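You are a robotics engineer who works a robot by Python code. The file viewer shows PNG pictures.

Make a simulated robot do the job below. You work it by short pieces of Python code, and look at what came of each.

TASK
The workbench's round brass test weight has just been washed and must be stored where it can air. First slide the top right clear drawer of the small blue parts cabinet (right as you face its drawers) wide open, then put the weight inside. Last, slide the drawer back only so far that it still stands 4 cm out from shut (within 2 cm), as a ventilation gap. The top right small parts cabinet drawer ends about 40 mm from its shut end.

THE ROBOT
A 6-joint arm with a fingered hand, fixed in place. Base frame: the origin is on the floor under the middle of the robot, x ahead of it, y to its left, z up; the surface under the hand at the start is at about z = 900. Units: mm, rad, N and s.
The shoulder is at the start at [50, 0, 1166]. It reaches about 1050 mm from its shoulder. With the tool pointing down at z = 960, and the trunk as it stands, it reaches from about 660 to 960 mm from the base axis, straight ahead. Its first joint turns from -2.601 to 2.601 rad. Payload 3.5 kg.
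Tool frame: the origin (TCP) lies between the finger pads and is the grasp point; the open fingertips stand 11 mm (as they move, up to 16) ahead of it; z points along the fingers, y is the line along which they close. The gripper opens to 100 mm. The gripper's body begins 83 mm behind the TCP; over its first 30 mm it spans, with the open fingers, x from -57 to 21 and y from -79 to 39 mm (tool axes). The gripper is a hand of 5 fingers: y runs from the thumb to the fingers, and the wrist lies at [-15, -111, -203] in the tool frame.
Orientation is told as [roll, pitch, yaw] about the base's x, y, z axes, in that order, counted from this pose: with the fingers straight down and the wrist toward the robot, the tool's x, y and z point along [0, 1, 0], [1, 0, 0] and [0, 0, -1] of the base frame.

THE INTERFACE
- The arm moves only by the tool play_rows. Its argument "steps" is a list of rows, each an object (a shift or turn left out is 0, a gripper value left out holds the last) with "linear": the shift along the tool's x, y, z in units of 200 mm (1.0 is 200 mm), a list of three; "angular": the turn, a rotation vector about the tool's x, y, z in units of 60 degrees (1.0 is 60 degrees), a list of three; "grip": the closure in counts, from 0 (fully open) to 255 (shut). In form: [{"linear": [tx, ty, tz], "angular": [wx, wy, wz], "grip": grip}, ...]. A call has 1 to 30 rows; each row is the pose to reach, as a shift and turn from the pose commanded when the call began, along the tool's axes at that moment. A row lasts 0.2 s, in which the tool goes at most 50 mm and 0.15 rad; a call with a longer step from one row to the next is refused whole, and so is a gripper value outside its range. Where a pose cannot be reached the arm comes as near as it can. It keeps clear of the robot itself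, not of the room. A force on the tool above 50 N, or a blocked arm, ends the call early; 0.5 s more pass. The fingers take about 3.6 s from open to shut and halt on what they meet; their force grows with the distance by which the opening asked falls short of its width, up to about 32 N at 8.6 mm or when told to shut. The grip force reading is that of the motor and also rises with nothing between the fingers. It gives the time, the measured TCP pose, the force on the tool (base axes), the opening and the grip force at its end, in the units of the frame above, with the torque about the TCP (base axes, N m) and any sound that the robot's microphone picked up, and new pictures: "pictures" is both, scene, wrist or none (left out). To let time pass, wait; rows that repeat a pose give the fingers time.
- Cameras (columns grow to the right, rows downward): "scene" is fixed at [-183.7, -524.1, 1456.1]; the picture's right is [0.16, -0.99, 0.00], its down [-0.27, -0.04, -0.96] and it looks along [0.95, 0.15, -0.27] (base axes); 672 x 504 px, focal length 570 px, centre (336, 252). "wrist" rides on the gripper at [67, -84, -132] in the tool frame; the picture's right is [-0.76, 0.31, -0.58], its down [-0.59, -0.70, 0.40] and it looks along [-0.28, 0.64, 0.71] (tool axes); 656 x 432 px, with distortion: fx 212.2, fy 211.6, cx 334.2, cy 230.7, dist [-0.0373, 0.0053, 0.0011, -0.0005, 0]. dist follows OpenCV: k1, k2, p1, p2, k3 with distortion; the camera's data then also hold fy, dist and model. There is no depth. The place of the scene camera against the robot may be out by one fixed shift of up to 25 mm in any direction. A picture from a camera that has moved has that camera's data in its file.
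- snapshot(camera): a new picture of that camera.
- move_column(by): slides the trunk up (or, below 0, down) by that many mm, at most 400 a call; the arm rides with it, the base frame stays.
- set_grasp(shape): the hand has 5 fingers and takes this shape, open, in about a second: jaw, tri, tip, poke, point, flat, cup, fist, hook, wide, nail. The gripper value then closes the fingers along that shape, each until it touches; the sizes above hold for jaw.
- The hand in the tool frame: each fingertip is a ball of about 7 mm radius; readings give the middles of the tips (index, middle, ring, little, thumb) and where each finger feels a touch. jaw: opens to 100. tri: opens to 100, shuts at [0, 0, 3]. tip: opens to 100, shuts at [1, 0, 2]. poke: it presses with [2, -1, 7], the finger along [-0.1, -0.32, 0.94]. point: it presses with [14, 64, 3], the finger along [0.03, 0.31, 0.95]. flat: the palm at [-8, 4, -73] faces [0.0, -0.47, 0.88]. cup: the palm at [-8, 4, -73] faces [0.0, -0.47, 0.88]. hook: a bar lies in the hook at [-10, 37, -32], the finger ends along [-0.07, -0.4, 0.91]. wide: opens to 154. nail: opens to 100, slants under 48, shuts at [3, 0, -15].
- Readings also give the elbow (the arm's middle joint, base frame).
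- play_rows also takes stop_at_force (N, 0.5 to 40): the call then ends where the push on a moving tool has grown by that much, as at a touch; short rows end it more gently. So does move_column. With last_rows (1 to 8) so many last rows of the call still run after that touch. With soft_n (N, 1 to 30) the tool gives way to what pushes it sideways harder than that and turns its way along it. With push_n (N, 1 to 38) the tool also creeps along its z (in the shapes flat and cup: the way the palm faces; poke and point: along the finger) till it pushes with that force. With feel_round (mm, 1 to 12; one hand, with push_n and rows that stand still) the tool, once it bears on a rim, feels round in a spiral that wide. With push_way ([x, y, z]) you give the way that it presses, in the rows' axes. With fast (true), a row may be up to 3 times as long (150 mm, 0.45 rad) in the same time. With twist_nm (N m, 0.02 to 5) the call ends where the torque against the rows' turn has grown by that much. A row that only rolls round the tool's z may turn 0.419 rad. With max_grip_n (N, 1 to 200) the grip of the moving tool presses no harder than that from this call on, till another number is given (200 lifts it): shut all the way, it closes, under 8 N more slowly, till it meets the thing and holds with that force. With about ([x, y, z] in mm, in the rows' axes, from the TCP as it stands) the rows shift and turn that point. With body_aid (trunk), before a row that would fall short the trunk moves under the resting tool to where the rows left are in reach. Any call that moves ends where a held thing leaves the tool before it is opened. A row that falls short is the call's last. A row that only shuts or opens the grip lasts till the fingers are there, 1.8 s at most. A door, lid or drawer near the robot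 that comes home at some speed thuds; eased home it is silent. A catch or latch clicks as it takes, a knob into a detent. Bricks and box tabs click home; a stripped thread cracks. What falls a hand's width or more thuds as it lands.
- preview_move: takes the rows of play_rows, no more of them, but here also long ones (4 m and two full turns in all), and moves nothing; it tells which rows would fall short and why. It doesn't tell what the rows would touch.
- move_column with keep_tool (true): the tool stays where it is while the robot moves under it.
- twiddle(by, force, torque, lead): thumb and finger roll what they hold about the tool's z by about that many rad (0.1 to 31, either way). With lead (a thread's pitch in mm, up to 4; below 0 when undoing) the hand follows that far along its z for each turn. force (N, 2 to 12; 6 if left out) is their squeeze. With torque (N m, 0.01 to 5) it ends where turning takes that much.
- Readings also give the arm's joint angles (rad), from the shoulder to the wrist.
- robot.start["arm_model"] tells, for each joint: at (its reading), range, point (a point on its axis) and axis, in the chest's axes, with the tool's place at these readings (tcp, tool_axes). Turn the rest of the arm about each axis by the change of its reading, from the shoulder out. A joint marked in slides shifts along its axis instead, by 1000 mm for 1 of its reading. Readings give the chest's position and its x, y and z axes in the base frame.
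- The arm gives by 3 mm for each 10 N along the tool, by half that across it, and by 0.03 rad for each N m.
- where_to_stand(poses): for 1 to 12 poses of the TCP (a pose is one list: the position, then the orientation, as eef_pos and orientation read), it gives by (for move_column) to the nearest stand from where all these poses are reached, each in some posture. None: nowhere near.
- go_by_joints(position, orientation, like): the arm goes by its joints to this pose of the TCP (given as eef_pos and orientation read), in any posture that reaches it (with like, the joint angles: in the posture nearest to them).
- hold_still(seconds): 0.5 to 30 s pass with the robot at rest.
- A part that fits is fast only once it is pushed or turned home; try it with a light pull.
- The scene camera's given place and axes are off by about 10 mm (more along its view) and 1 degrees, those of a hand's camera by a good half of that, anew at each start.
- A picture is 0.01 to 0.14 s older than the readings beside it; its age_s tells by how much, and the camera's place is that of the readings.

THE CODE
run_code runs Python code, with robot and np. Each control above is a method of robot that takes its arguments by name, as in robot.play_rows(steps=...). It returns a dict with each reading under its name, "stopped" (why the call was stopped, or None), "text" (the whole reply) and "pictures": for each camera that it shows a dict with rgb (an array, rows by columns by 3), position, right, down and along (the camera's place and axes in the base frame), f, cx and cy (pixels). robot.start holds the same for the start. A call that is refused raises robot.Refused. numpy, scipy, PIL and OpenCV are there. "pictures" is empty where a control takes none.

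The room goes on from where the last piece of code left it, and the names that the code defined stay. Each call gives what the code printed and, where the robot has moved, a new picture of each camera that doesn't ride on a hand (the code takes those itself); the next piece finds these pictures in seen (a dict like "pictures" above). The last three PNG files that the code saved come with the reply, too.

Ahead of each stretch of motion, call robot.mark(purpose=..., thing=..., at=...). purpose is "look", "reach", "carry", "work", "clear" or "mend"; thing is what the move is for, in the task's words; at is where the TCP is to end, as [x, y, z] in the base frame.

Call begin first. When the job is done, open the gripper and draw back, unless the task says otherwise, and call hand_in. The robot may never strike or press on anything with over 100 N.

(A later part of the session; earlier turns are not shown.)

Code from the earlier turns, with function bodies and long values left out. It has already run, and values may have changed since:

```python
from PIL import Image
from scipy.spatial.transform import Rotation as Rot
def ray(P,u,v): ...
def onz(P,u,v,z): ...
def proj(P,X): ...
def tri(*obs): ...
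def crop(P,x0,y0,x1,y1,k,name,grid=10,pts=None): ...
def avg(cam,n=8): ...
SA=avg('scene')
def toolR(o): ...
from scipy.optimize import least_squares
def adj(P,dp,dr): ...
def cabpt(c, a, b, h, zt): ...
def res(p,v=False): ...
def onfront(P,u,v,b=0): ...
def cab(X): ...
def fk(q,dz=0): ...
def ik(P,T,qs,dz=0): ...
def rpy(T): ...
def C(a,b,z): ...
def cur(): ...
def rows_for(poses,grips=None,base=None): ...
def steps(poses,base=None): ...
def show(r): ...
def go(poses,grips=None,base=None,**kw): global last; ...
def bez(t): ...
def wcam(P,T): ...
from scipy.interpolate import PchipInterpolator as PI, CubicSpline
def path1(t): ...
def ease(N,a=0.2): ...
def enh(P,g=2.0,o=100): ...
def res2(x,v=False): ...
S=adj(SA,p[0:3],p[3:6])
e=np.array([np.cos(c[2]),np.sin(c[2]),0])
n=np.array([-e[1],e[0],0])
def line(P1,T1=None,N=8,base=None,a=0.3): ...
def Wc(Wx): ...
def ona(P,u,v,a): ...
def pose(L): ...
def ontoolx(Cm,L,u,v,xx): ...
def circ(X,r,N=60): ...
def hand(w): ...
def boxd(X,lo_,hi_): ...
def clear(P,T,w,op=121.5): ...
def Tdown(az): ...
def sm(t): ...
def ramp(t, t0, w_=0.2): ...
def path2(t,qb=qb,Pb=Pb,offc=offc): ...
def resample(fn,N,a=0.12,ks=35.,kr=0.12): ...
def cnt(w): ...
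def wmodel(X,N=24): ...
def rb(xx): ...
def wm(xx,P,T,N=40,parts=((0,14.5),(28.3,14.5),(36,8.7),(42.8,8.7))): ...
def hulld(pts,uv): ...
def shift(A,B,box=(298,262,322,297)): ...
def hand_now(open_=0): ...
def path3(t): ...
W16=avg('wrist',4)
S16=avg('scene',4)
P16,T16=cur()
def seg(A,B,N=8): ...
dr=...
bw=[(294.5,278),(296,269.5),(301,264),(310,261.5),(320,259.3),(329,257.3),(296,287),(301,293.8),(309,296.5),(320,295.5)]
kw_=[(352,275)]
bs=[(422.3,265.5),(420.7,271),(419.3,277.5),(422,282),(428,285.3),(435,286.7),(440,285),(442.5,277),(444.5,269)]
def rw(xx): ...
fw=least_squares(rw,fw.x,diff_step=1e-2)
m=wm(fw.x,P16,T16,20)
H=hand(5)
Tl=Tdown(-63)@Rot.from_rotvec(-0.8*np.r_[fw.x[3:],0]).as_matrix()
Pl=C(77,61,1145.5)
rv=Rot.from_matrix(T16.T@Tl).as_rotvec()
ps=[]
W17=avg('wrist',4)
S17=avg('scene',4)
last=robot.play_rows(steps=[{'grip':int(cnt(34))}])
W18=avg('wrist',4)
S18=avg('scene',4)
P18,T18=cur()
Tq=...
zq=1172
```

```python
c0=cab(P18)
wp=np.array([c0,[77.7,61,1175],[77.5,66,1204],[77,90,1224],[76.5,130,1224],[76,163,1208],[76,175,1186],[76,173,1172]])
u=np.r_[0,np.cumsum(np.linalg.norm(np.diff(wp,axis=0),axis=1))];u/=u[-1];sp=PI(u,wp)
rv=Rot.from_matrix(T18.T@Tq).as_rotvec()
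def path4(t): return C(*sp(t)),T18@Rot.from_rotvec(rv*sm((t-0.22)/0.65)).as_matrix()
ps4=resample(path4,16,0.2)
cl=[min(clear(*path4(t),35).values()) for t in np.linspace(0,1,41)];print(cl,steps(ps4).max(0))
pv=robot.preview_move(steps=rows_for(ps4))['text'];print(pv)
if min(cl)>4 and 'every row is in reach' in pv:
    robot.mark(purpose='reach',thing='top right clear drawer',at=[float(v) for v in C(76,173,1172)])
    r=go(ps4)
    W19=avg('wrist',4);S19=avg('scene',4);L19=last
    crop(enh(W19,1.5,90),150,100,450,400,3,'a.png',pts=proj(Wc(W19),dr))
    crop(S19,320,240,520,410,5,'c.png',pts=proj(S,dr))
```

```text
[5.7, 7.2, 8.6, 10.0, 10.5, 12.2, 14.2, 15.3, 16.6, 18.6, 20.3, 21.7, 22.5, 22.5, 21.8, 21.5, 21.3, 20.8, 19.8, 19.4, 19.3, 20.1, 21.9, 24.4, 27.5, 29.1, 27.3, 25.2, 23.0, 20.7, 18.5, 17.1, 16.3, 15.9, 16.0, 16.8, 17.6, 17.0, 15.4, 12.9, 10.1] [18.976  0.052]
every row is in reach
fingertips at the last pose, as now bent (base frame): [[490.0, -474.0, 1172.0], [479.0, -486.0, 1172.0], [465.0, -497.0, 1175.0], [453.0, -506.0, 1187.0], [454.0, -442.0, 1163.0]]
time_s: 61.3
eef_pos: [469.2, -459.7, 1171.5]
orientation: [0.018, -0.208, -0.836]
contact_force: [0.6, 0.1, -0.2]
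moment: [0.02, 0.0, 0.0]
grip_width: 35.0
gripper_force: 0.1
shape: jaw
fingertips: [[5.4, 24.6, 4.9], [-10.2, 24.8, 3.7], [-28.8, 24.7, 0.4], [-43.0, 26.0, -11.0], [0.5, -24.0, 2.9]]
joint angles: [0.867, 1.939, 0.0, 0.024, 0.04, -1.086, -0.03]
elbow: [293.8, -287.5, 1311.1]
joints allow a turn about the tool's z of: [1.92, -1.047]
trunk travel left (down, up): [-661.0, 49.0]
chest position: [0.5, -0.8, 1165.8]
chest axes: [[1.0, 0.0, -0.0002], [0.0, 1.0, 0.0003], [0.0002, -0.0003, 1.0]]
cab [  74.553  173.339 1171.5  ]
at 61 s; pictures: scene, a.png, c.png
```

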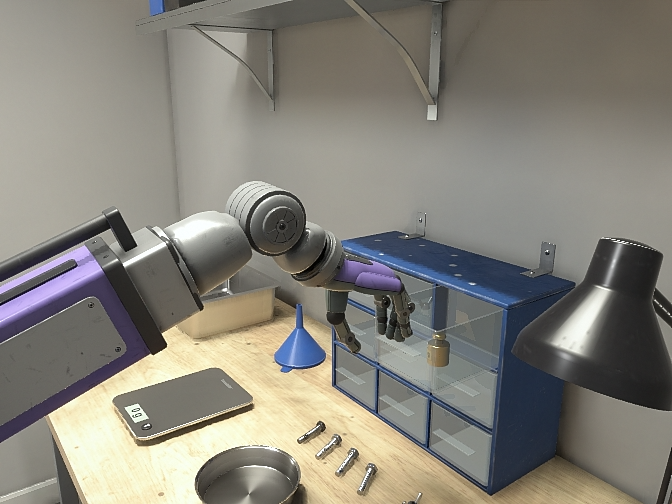

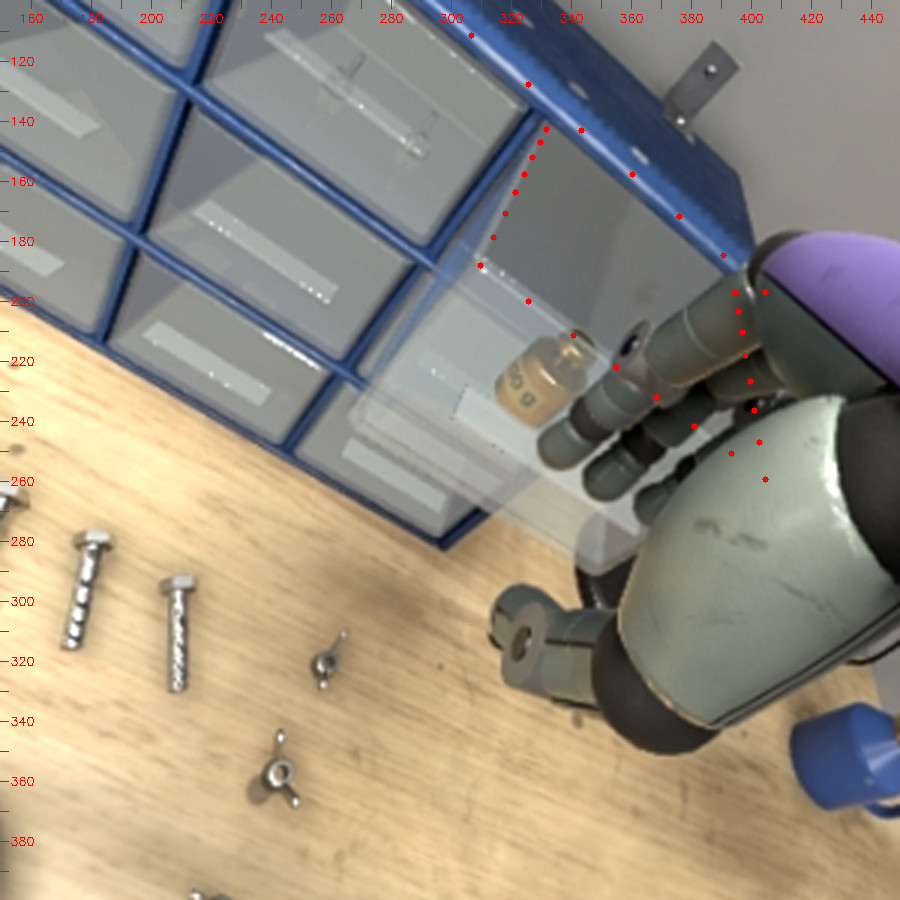

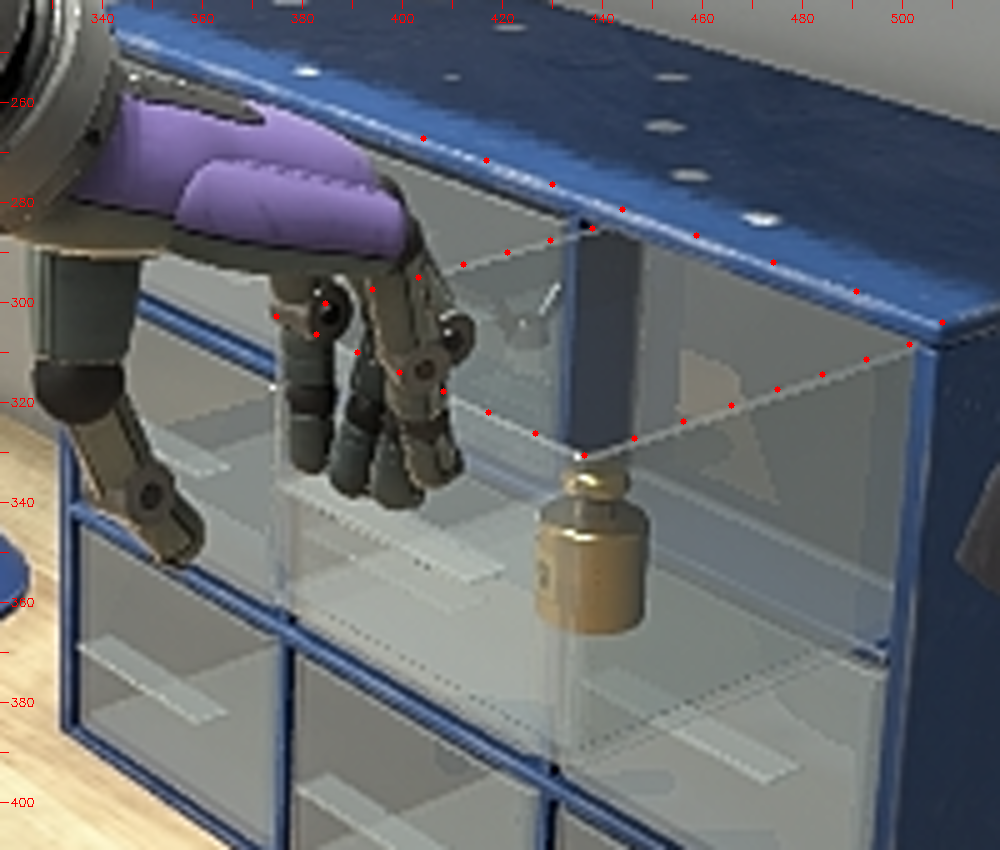

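```python
Pe=C(74.5,79.5,1171.5)
robot.mark(purpose='work',thing='top right clear drawer (slide back to 4 cm out)',at=[float(v) for v in Pe])
r=go(line(Pe,N=22,a=0.12),stop_at_force=10)
W20=avg('wrist',6);S20=avg('scene',6);L20=last
def drm(op): 
    fb=op+1.7
    return np.array([C(127,fb,1190.5),C(10,fb,1190.5),C(127,fb,1106),C(10,fb,1106)]+[C(a,op+b,1151.7) for a in (31.8,105.8) for b in (2.5,17.1)])
crop(enh(W20,1.5,90),220,120,420,300,5,'a.png',pts=proj(Wc(W20),drm(40)))
crop(S20,390,260,520,400,7,'c.png',pts=proj(S,drm(40)))
```

```text
time_s: 66.1
eef_pos: [535.3, -526.0, 1171.1]
orientation: [0.017, -0.207, -0.838]
contact_force: [-1.0, -0.3, -1.4]
moment: [0.01, 0.0, -0.01]
grip_width: 35.1
gripper_force: 0.0
shape: jaw
fingertips: [[5.4, 24.6, 4.9], [-10.2, 24.8, 3.7], [-28.8, 24.7, 0.4], [-43.0, 26.0, -11.0], [0.5, -24.0, 2.9]]
touch: [-, [-10.9, 42.0, -8.9], -, -, -]
joint angles: [0.855, 1.883, 0.0, 0.112, 0.031, -1.028, -0.017]
elbow: [357.6, -354.3, 1319.3]
joints allow a turn about the tool's z of: [2.094, -1.047]
trunk travel left (down, up): [-661.0, 49.0]
chest position: [0.6, -0.9, 1165.8]
chest axes: [[1.0, 0.0, -0.0003], [0.0, 1.0, 0.0004], [0.0003, -0.0004, 1.0]]
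cab [  74.123   79.719 1171.1  ]
at 66 s; pictures: scene, a.png, c.png
```

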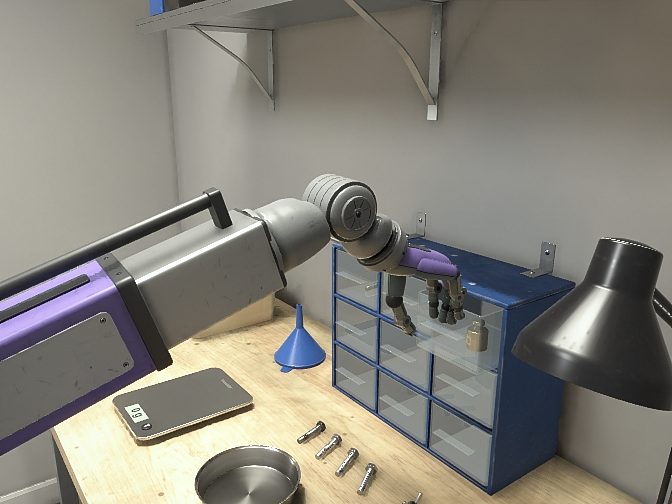

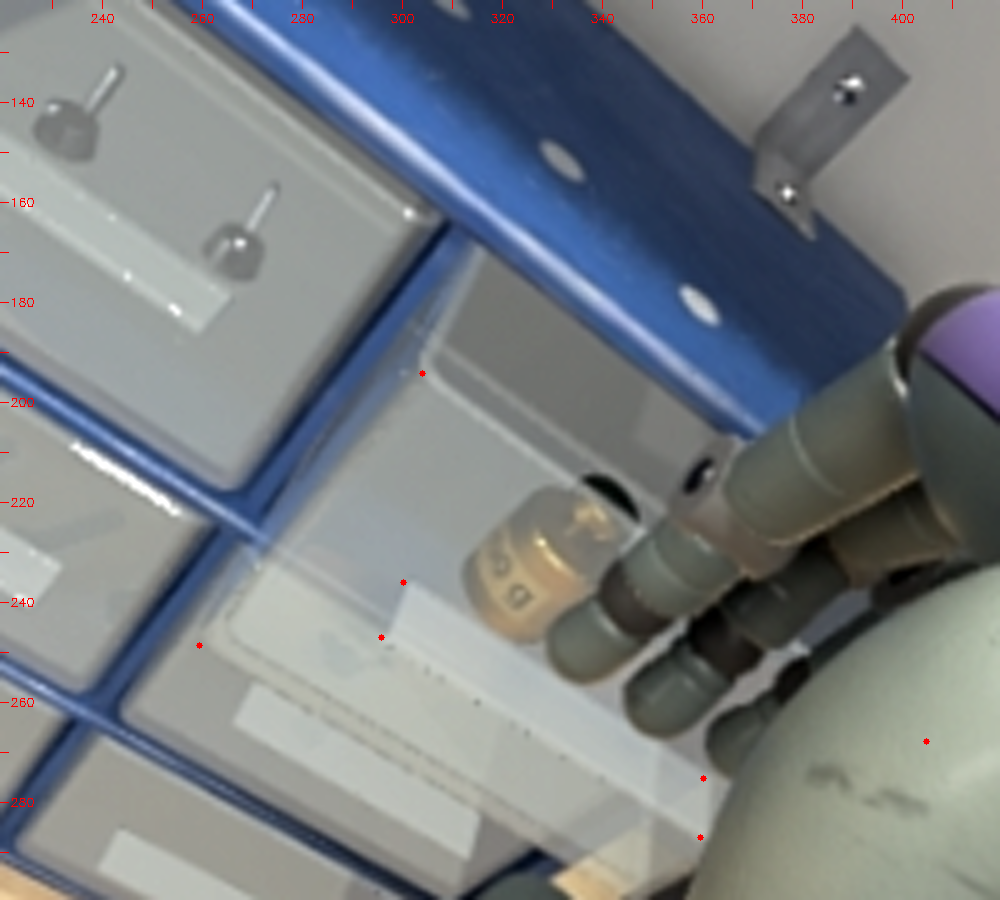

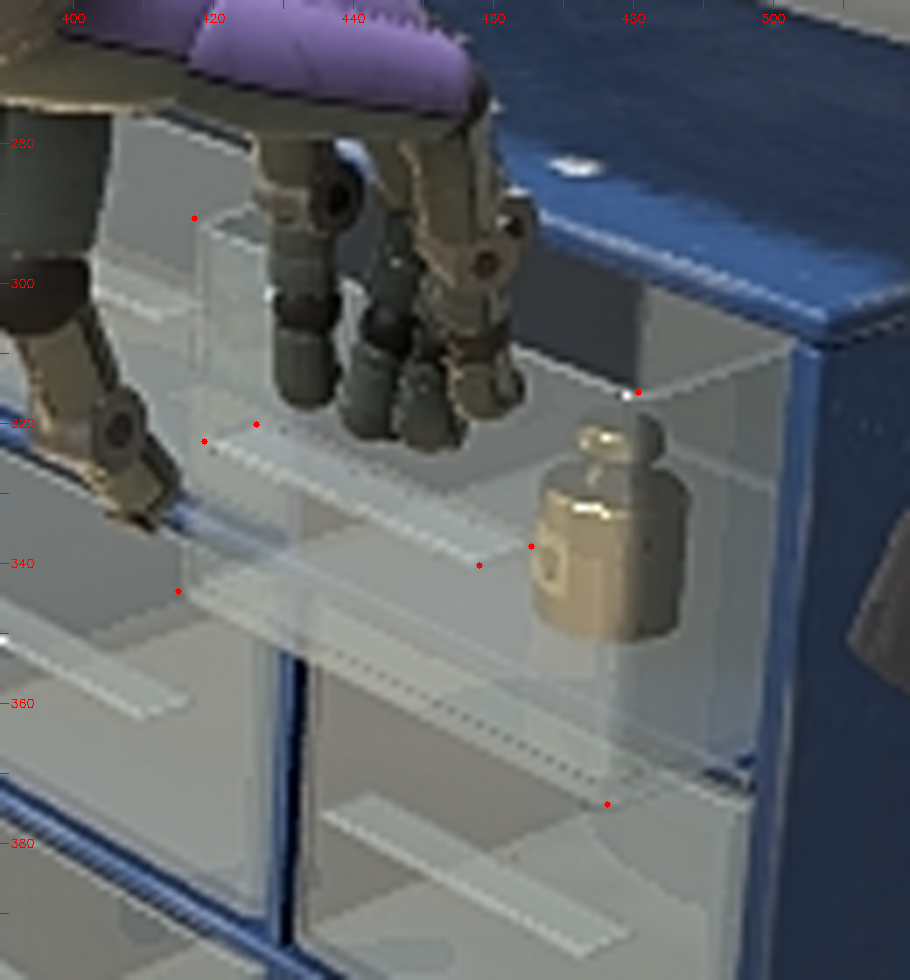

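```python
Pf=C(74.5,170,1250)
robot.mark(purpose='clear',thing='top right clear drawer',at=[float(v) for v in Pf])
ps=line(Pf,N=13,a=0.25);ws=[35,35]+list(np.linspace(41,100,11))
print([min(clear(P,T,w,40).values()) for (P,T),w in zip(ps,ws)])
r=go(ps,[cnt(w) for w in ws])
W21=avg('wrist',6);S21=avg('scene',8)
crop(S21,390,260,520,400,7,'c.png',pts=proj(S,drm(40)))
crop(W21,0,0,656,432,2,'a.png',grid=20,pts=proj(Wc(W21),drm(40)))
Image.fromarray(np.clip(np.abs(S21['rgb'].astype(int)-SA['rgb'])*3,0,255).astype(np.uint8)).save('b.png')
```

```text
[1.3, 7.8, 14.9, 23.1, 30.6, 39.0, 47.9, 57.1, 66.5, 76.0, 84.3, 89.1, 90.5]
time_s: 69.8
eef_pos: [472.4, -461.9, 1250.0]
orientation: [0.018, -0.208, -0.836]
contact_force: [-0.7, -1.1, -0.5]
moment: [0.04, -0.02, 0.02]
grip_width: 97.8
gripper_force: 0.1
shape: jaw
fingertips: [[6.6, 55.4, 0.3], [-11.3, 56.2, 4.3], [-26.7, 57.4, 0.2], [-43.2, 53.7, -20.3], [-1.0, -58.4, 2.0]]
joint angles: [0.866, 2.072, 0.0, 0.061, 0.038, -1.218, -0.023]
elbow: [299.8, -296.0, 1379.7]
joints allow a turn about the tool's z of: [1.745, -0.873]
trunk travel left (down, up): [-661.0, 49.0]
chest position: [0.5, -0.8, 1165.8]
chest axes: [[1.0, 0.0, -0.0002], [0.0, 1.0, 0.0003], [0.0002, -0.0003, 1.0]]
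cab [  75.248  169.518 1250.   ]
at 70 s; pictures: scene, c.png, a.png, b.png
```

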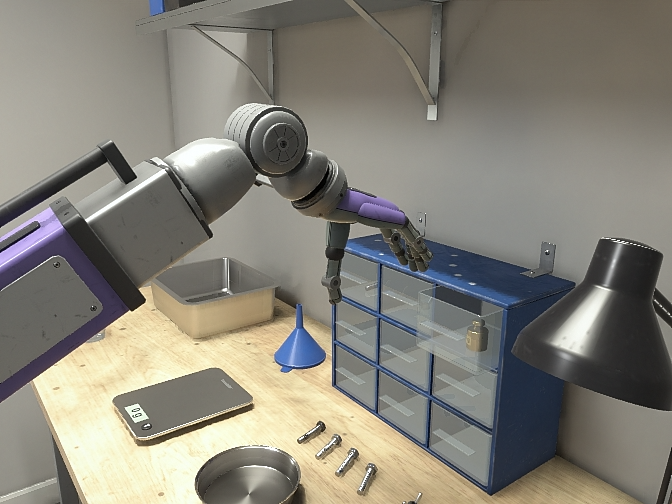

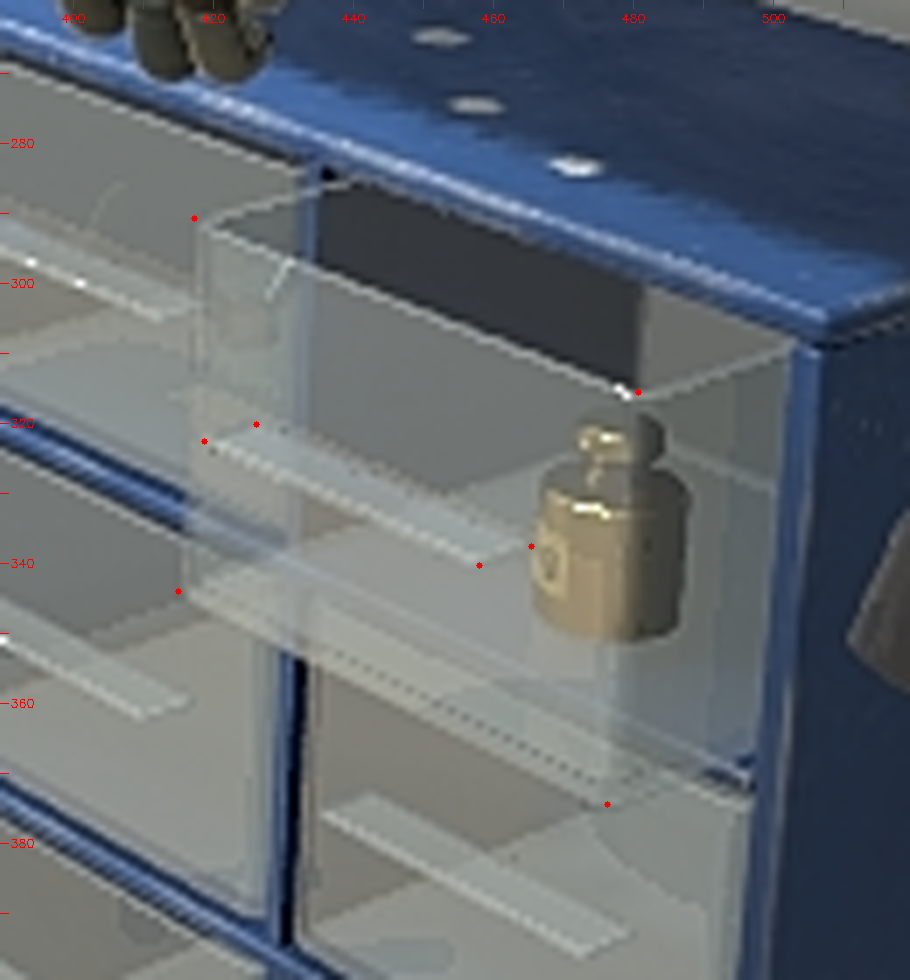

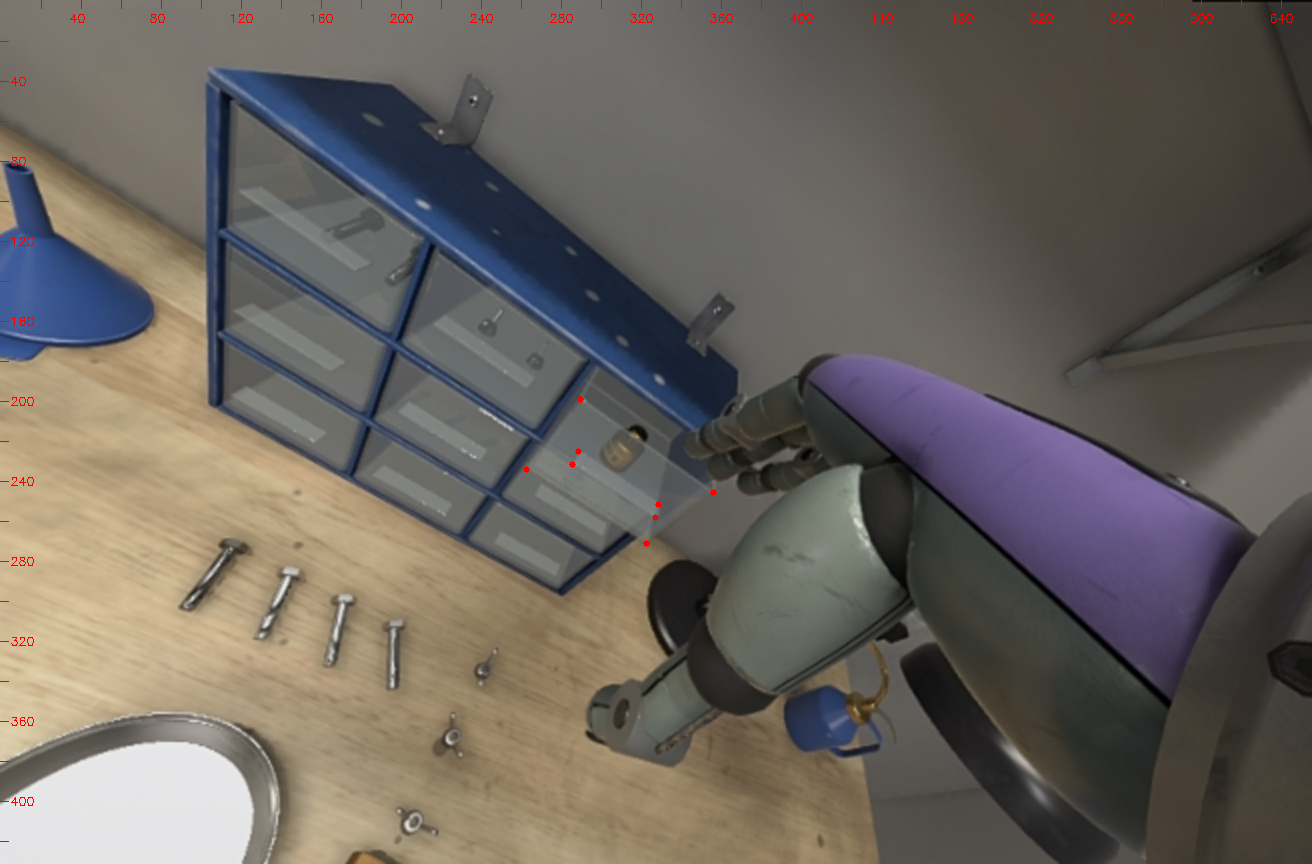

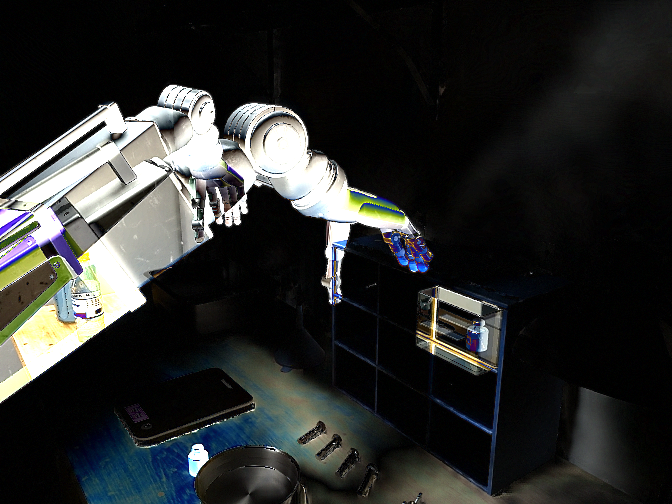

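Request:
hand_in()

```text
Handed in.
```

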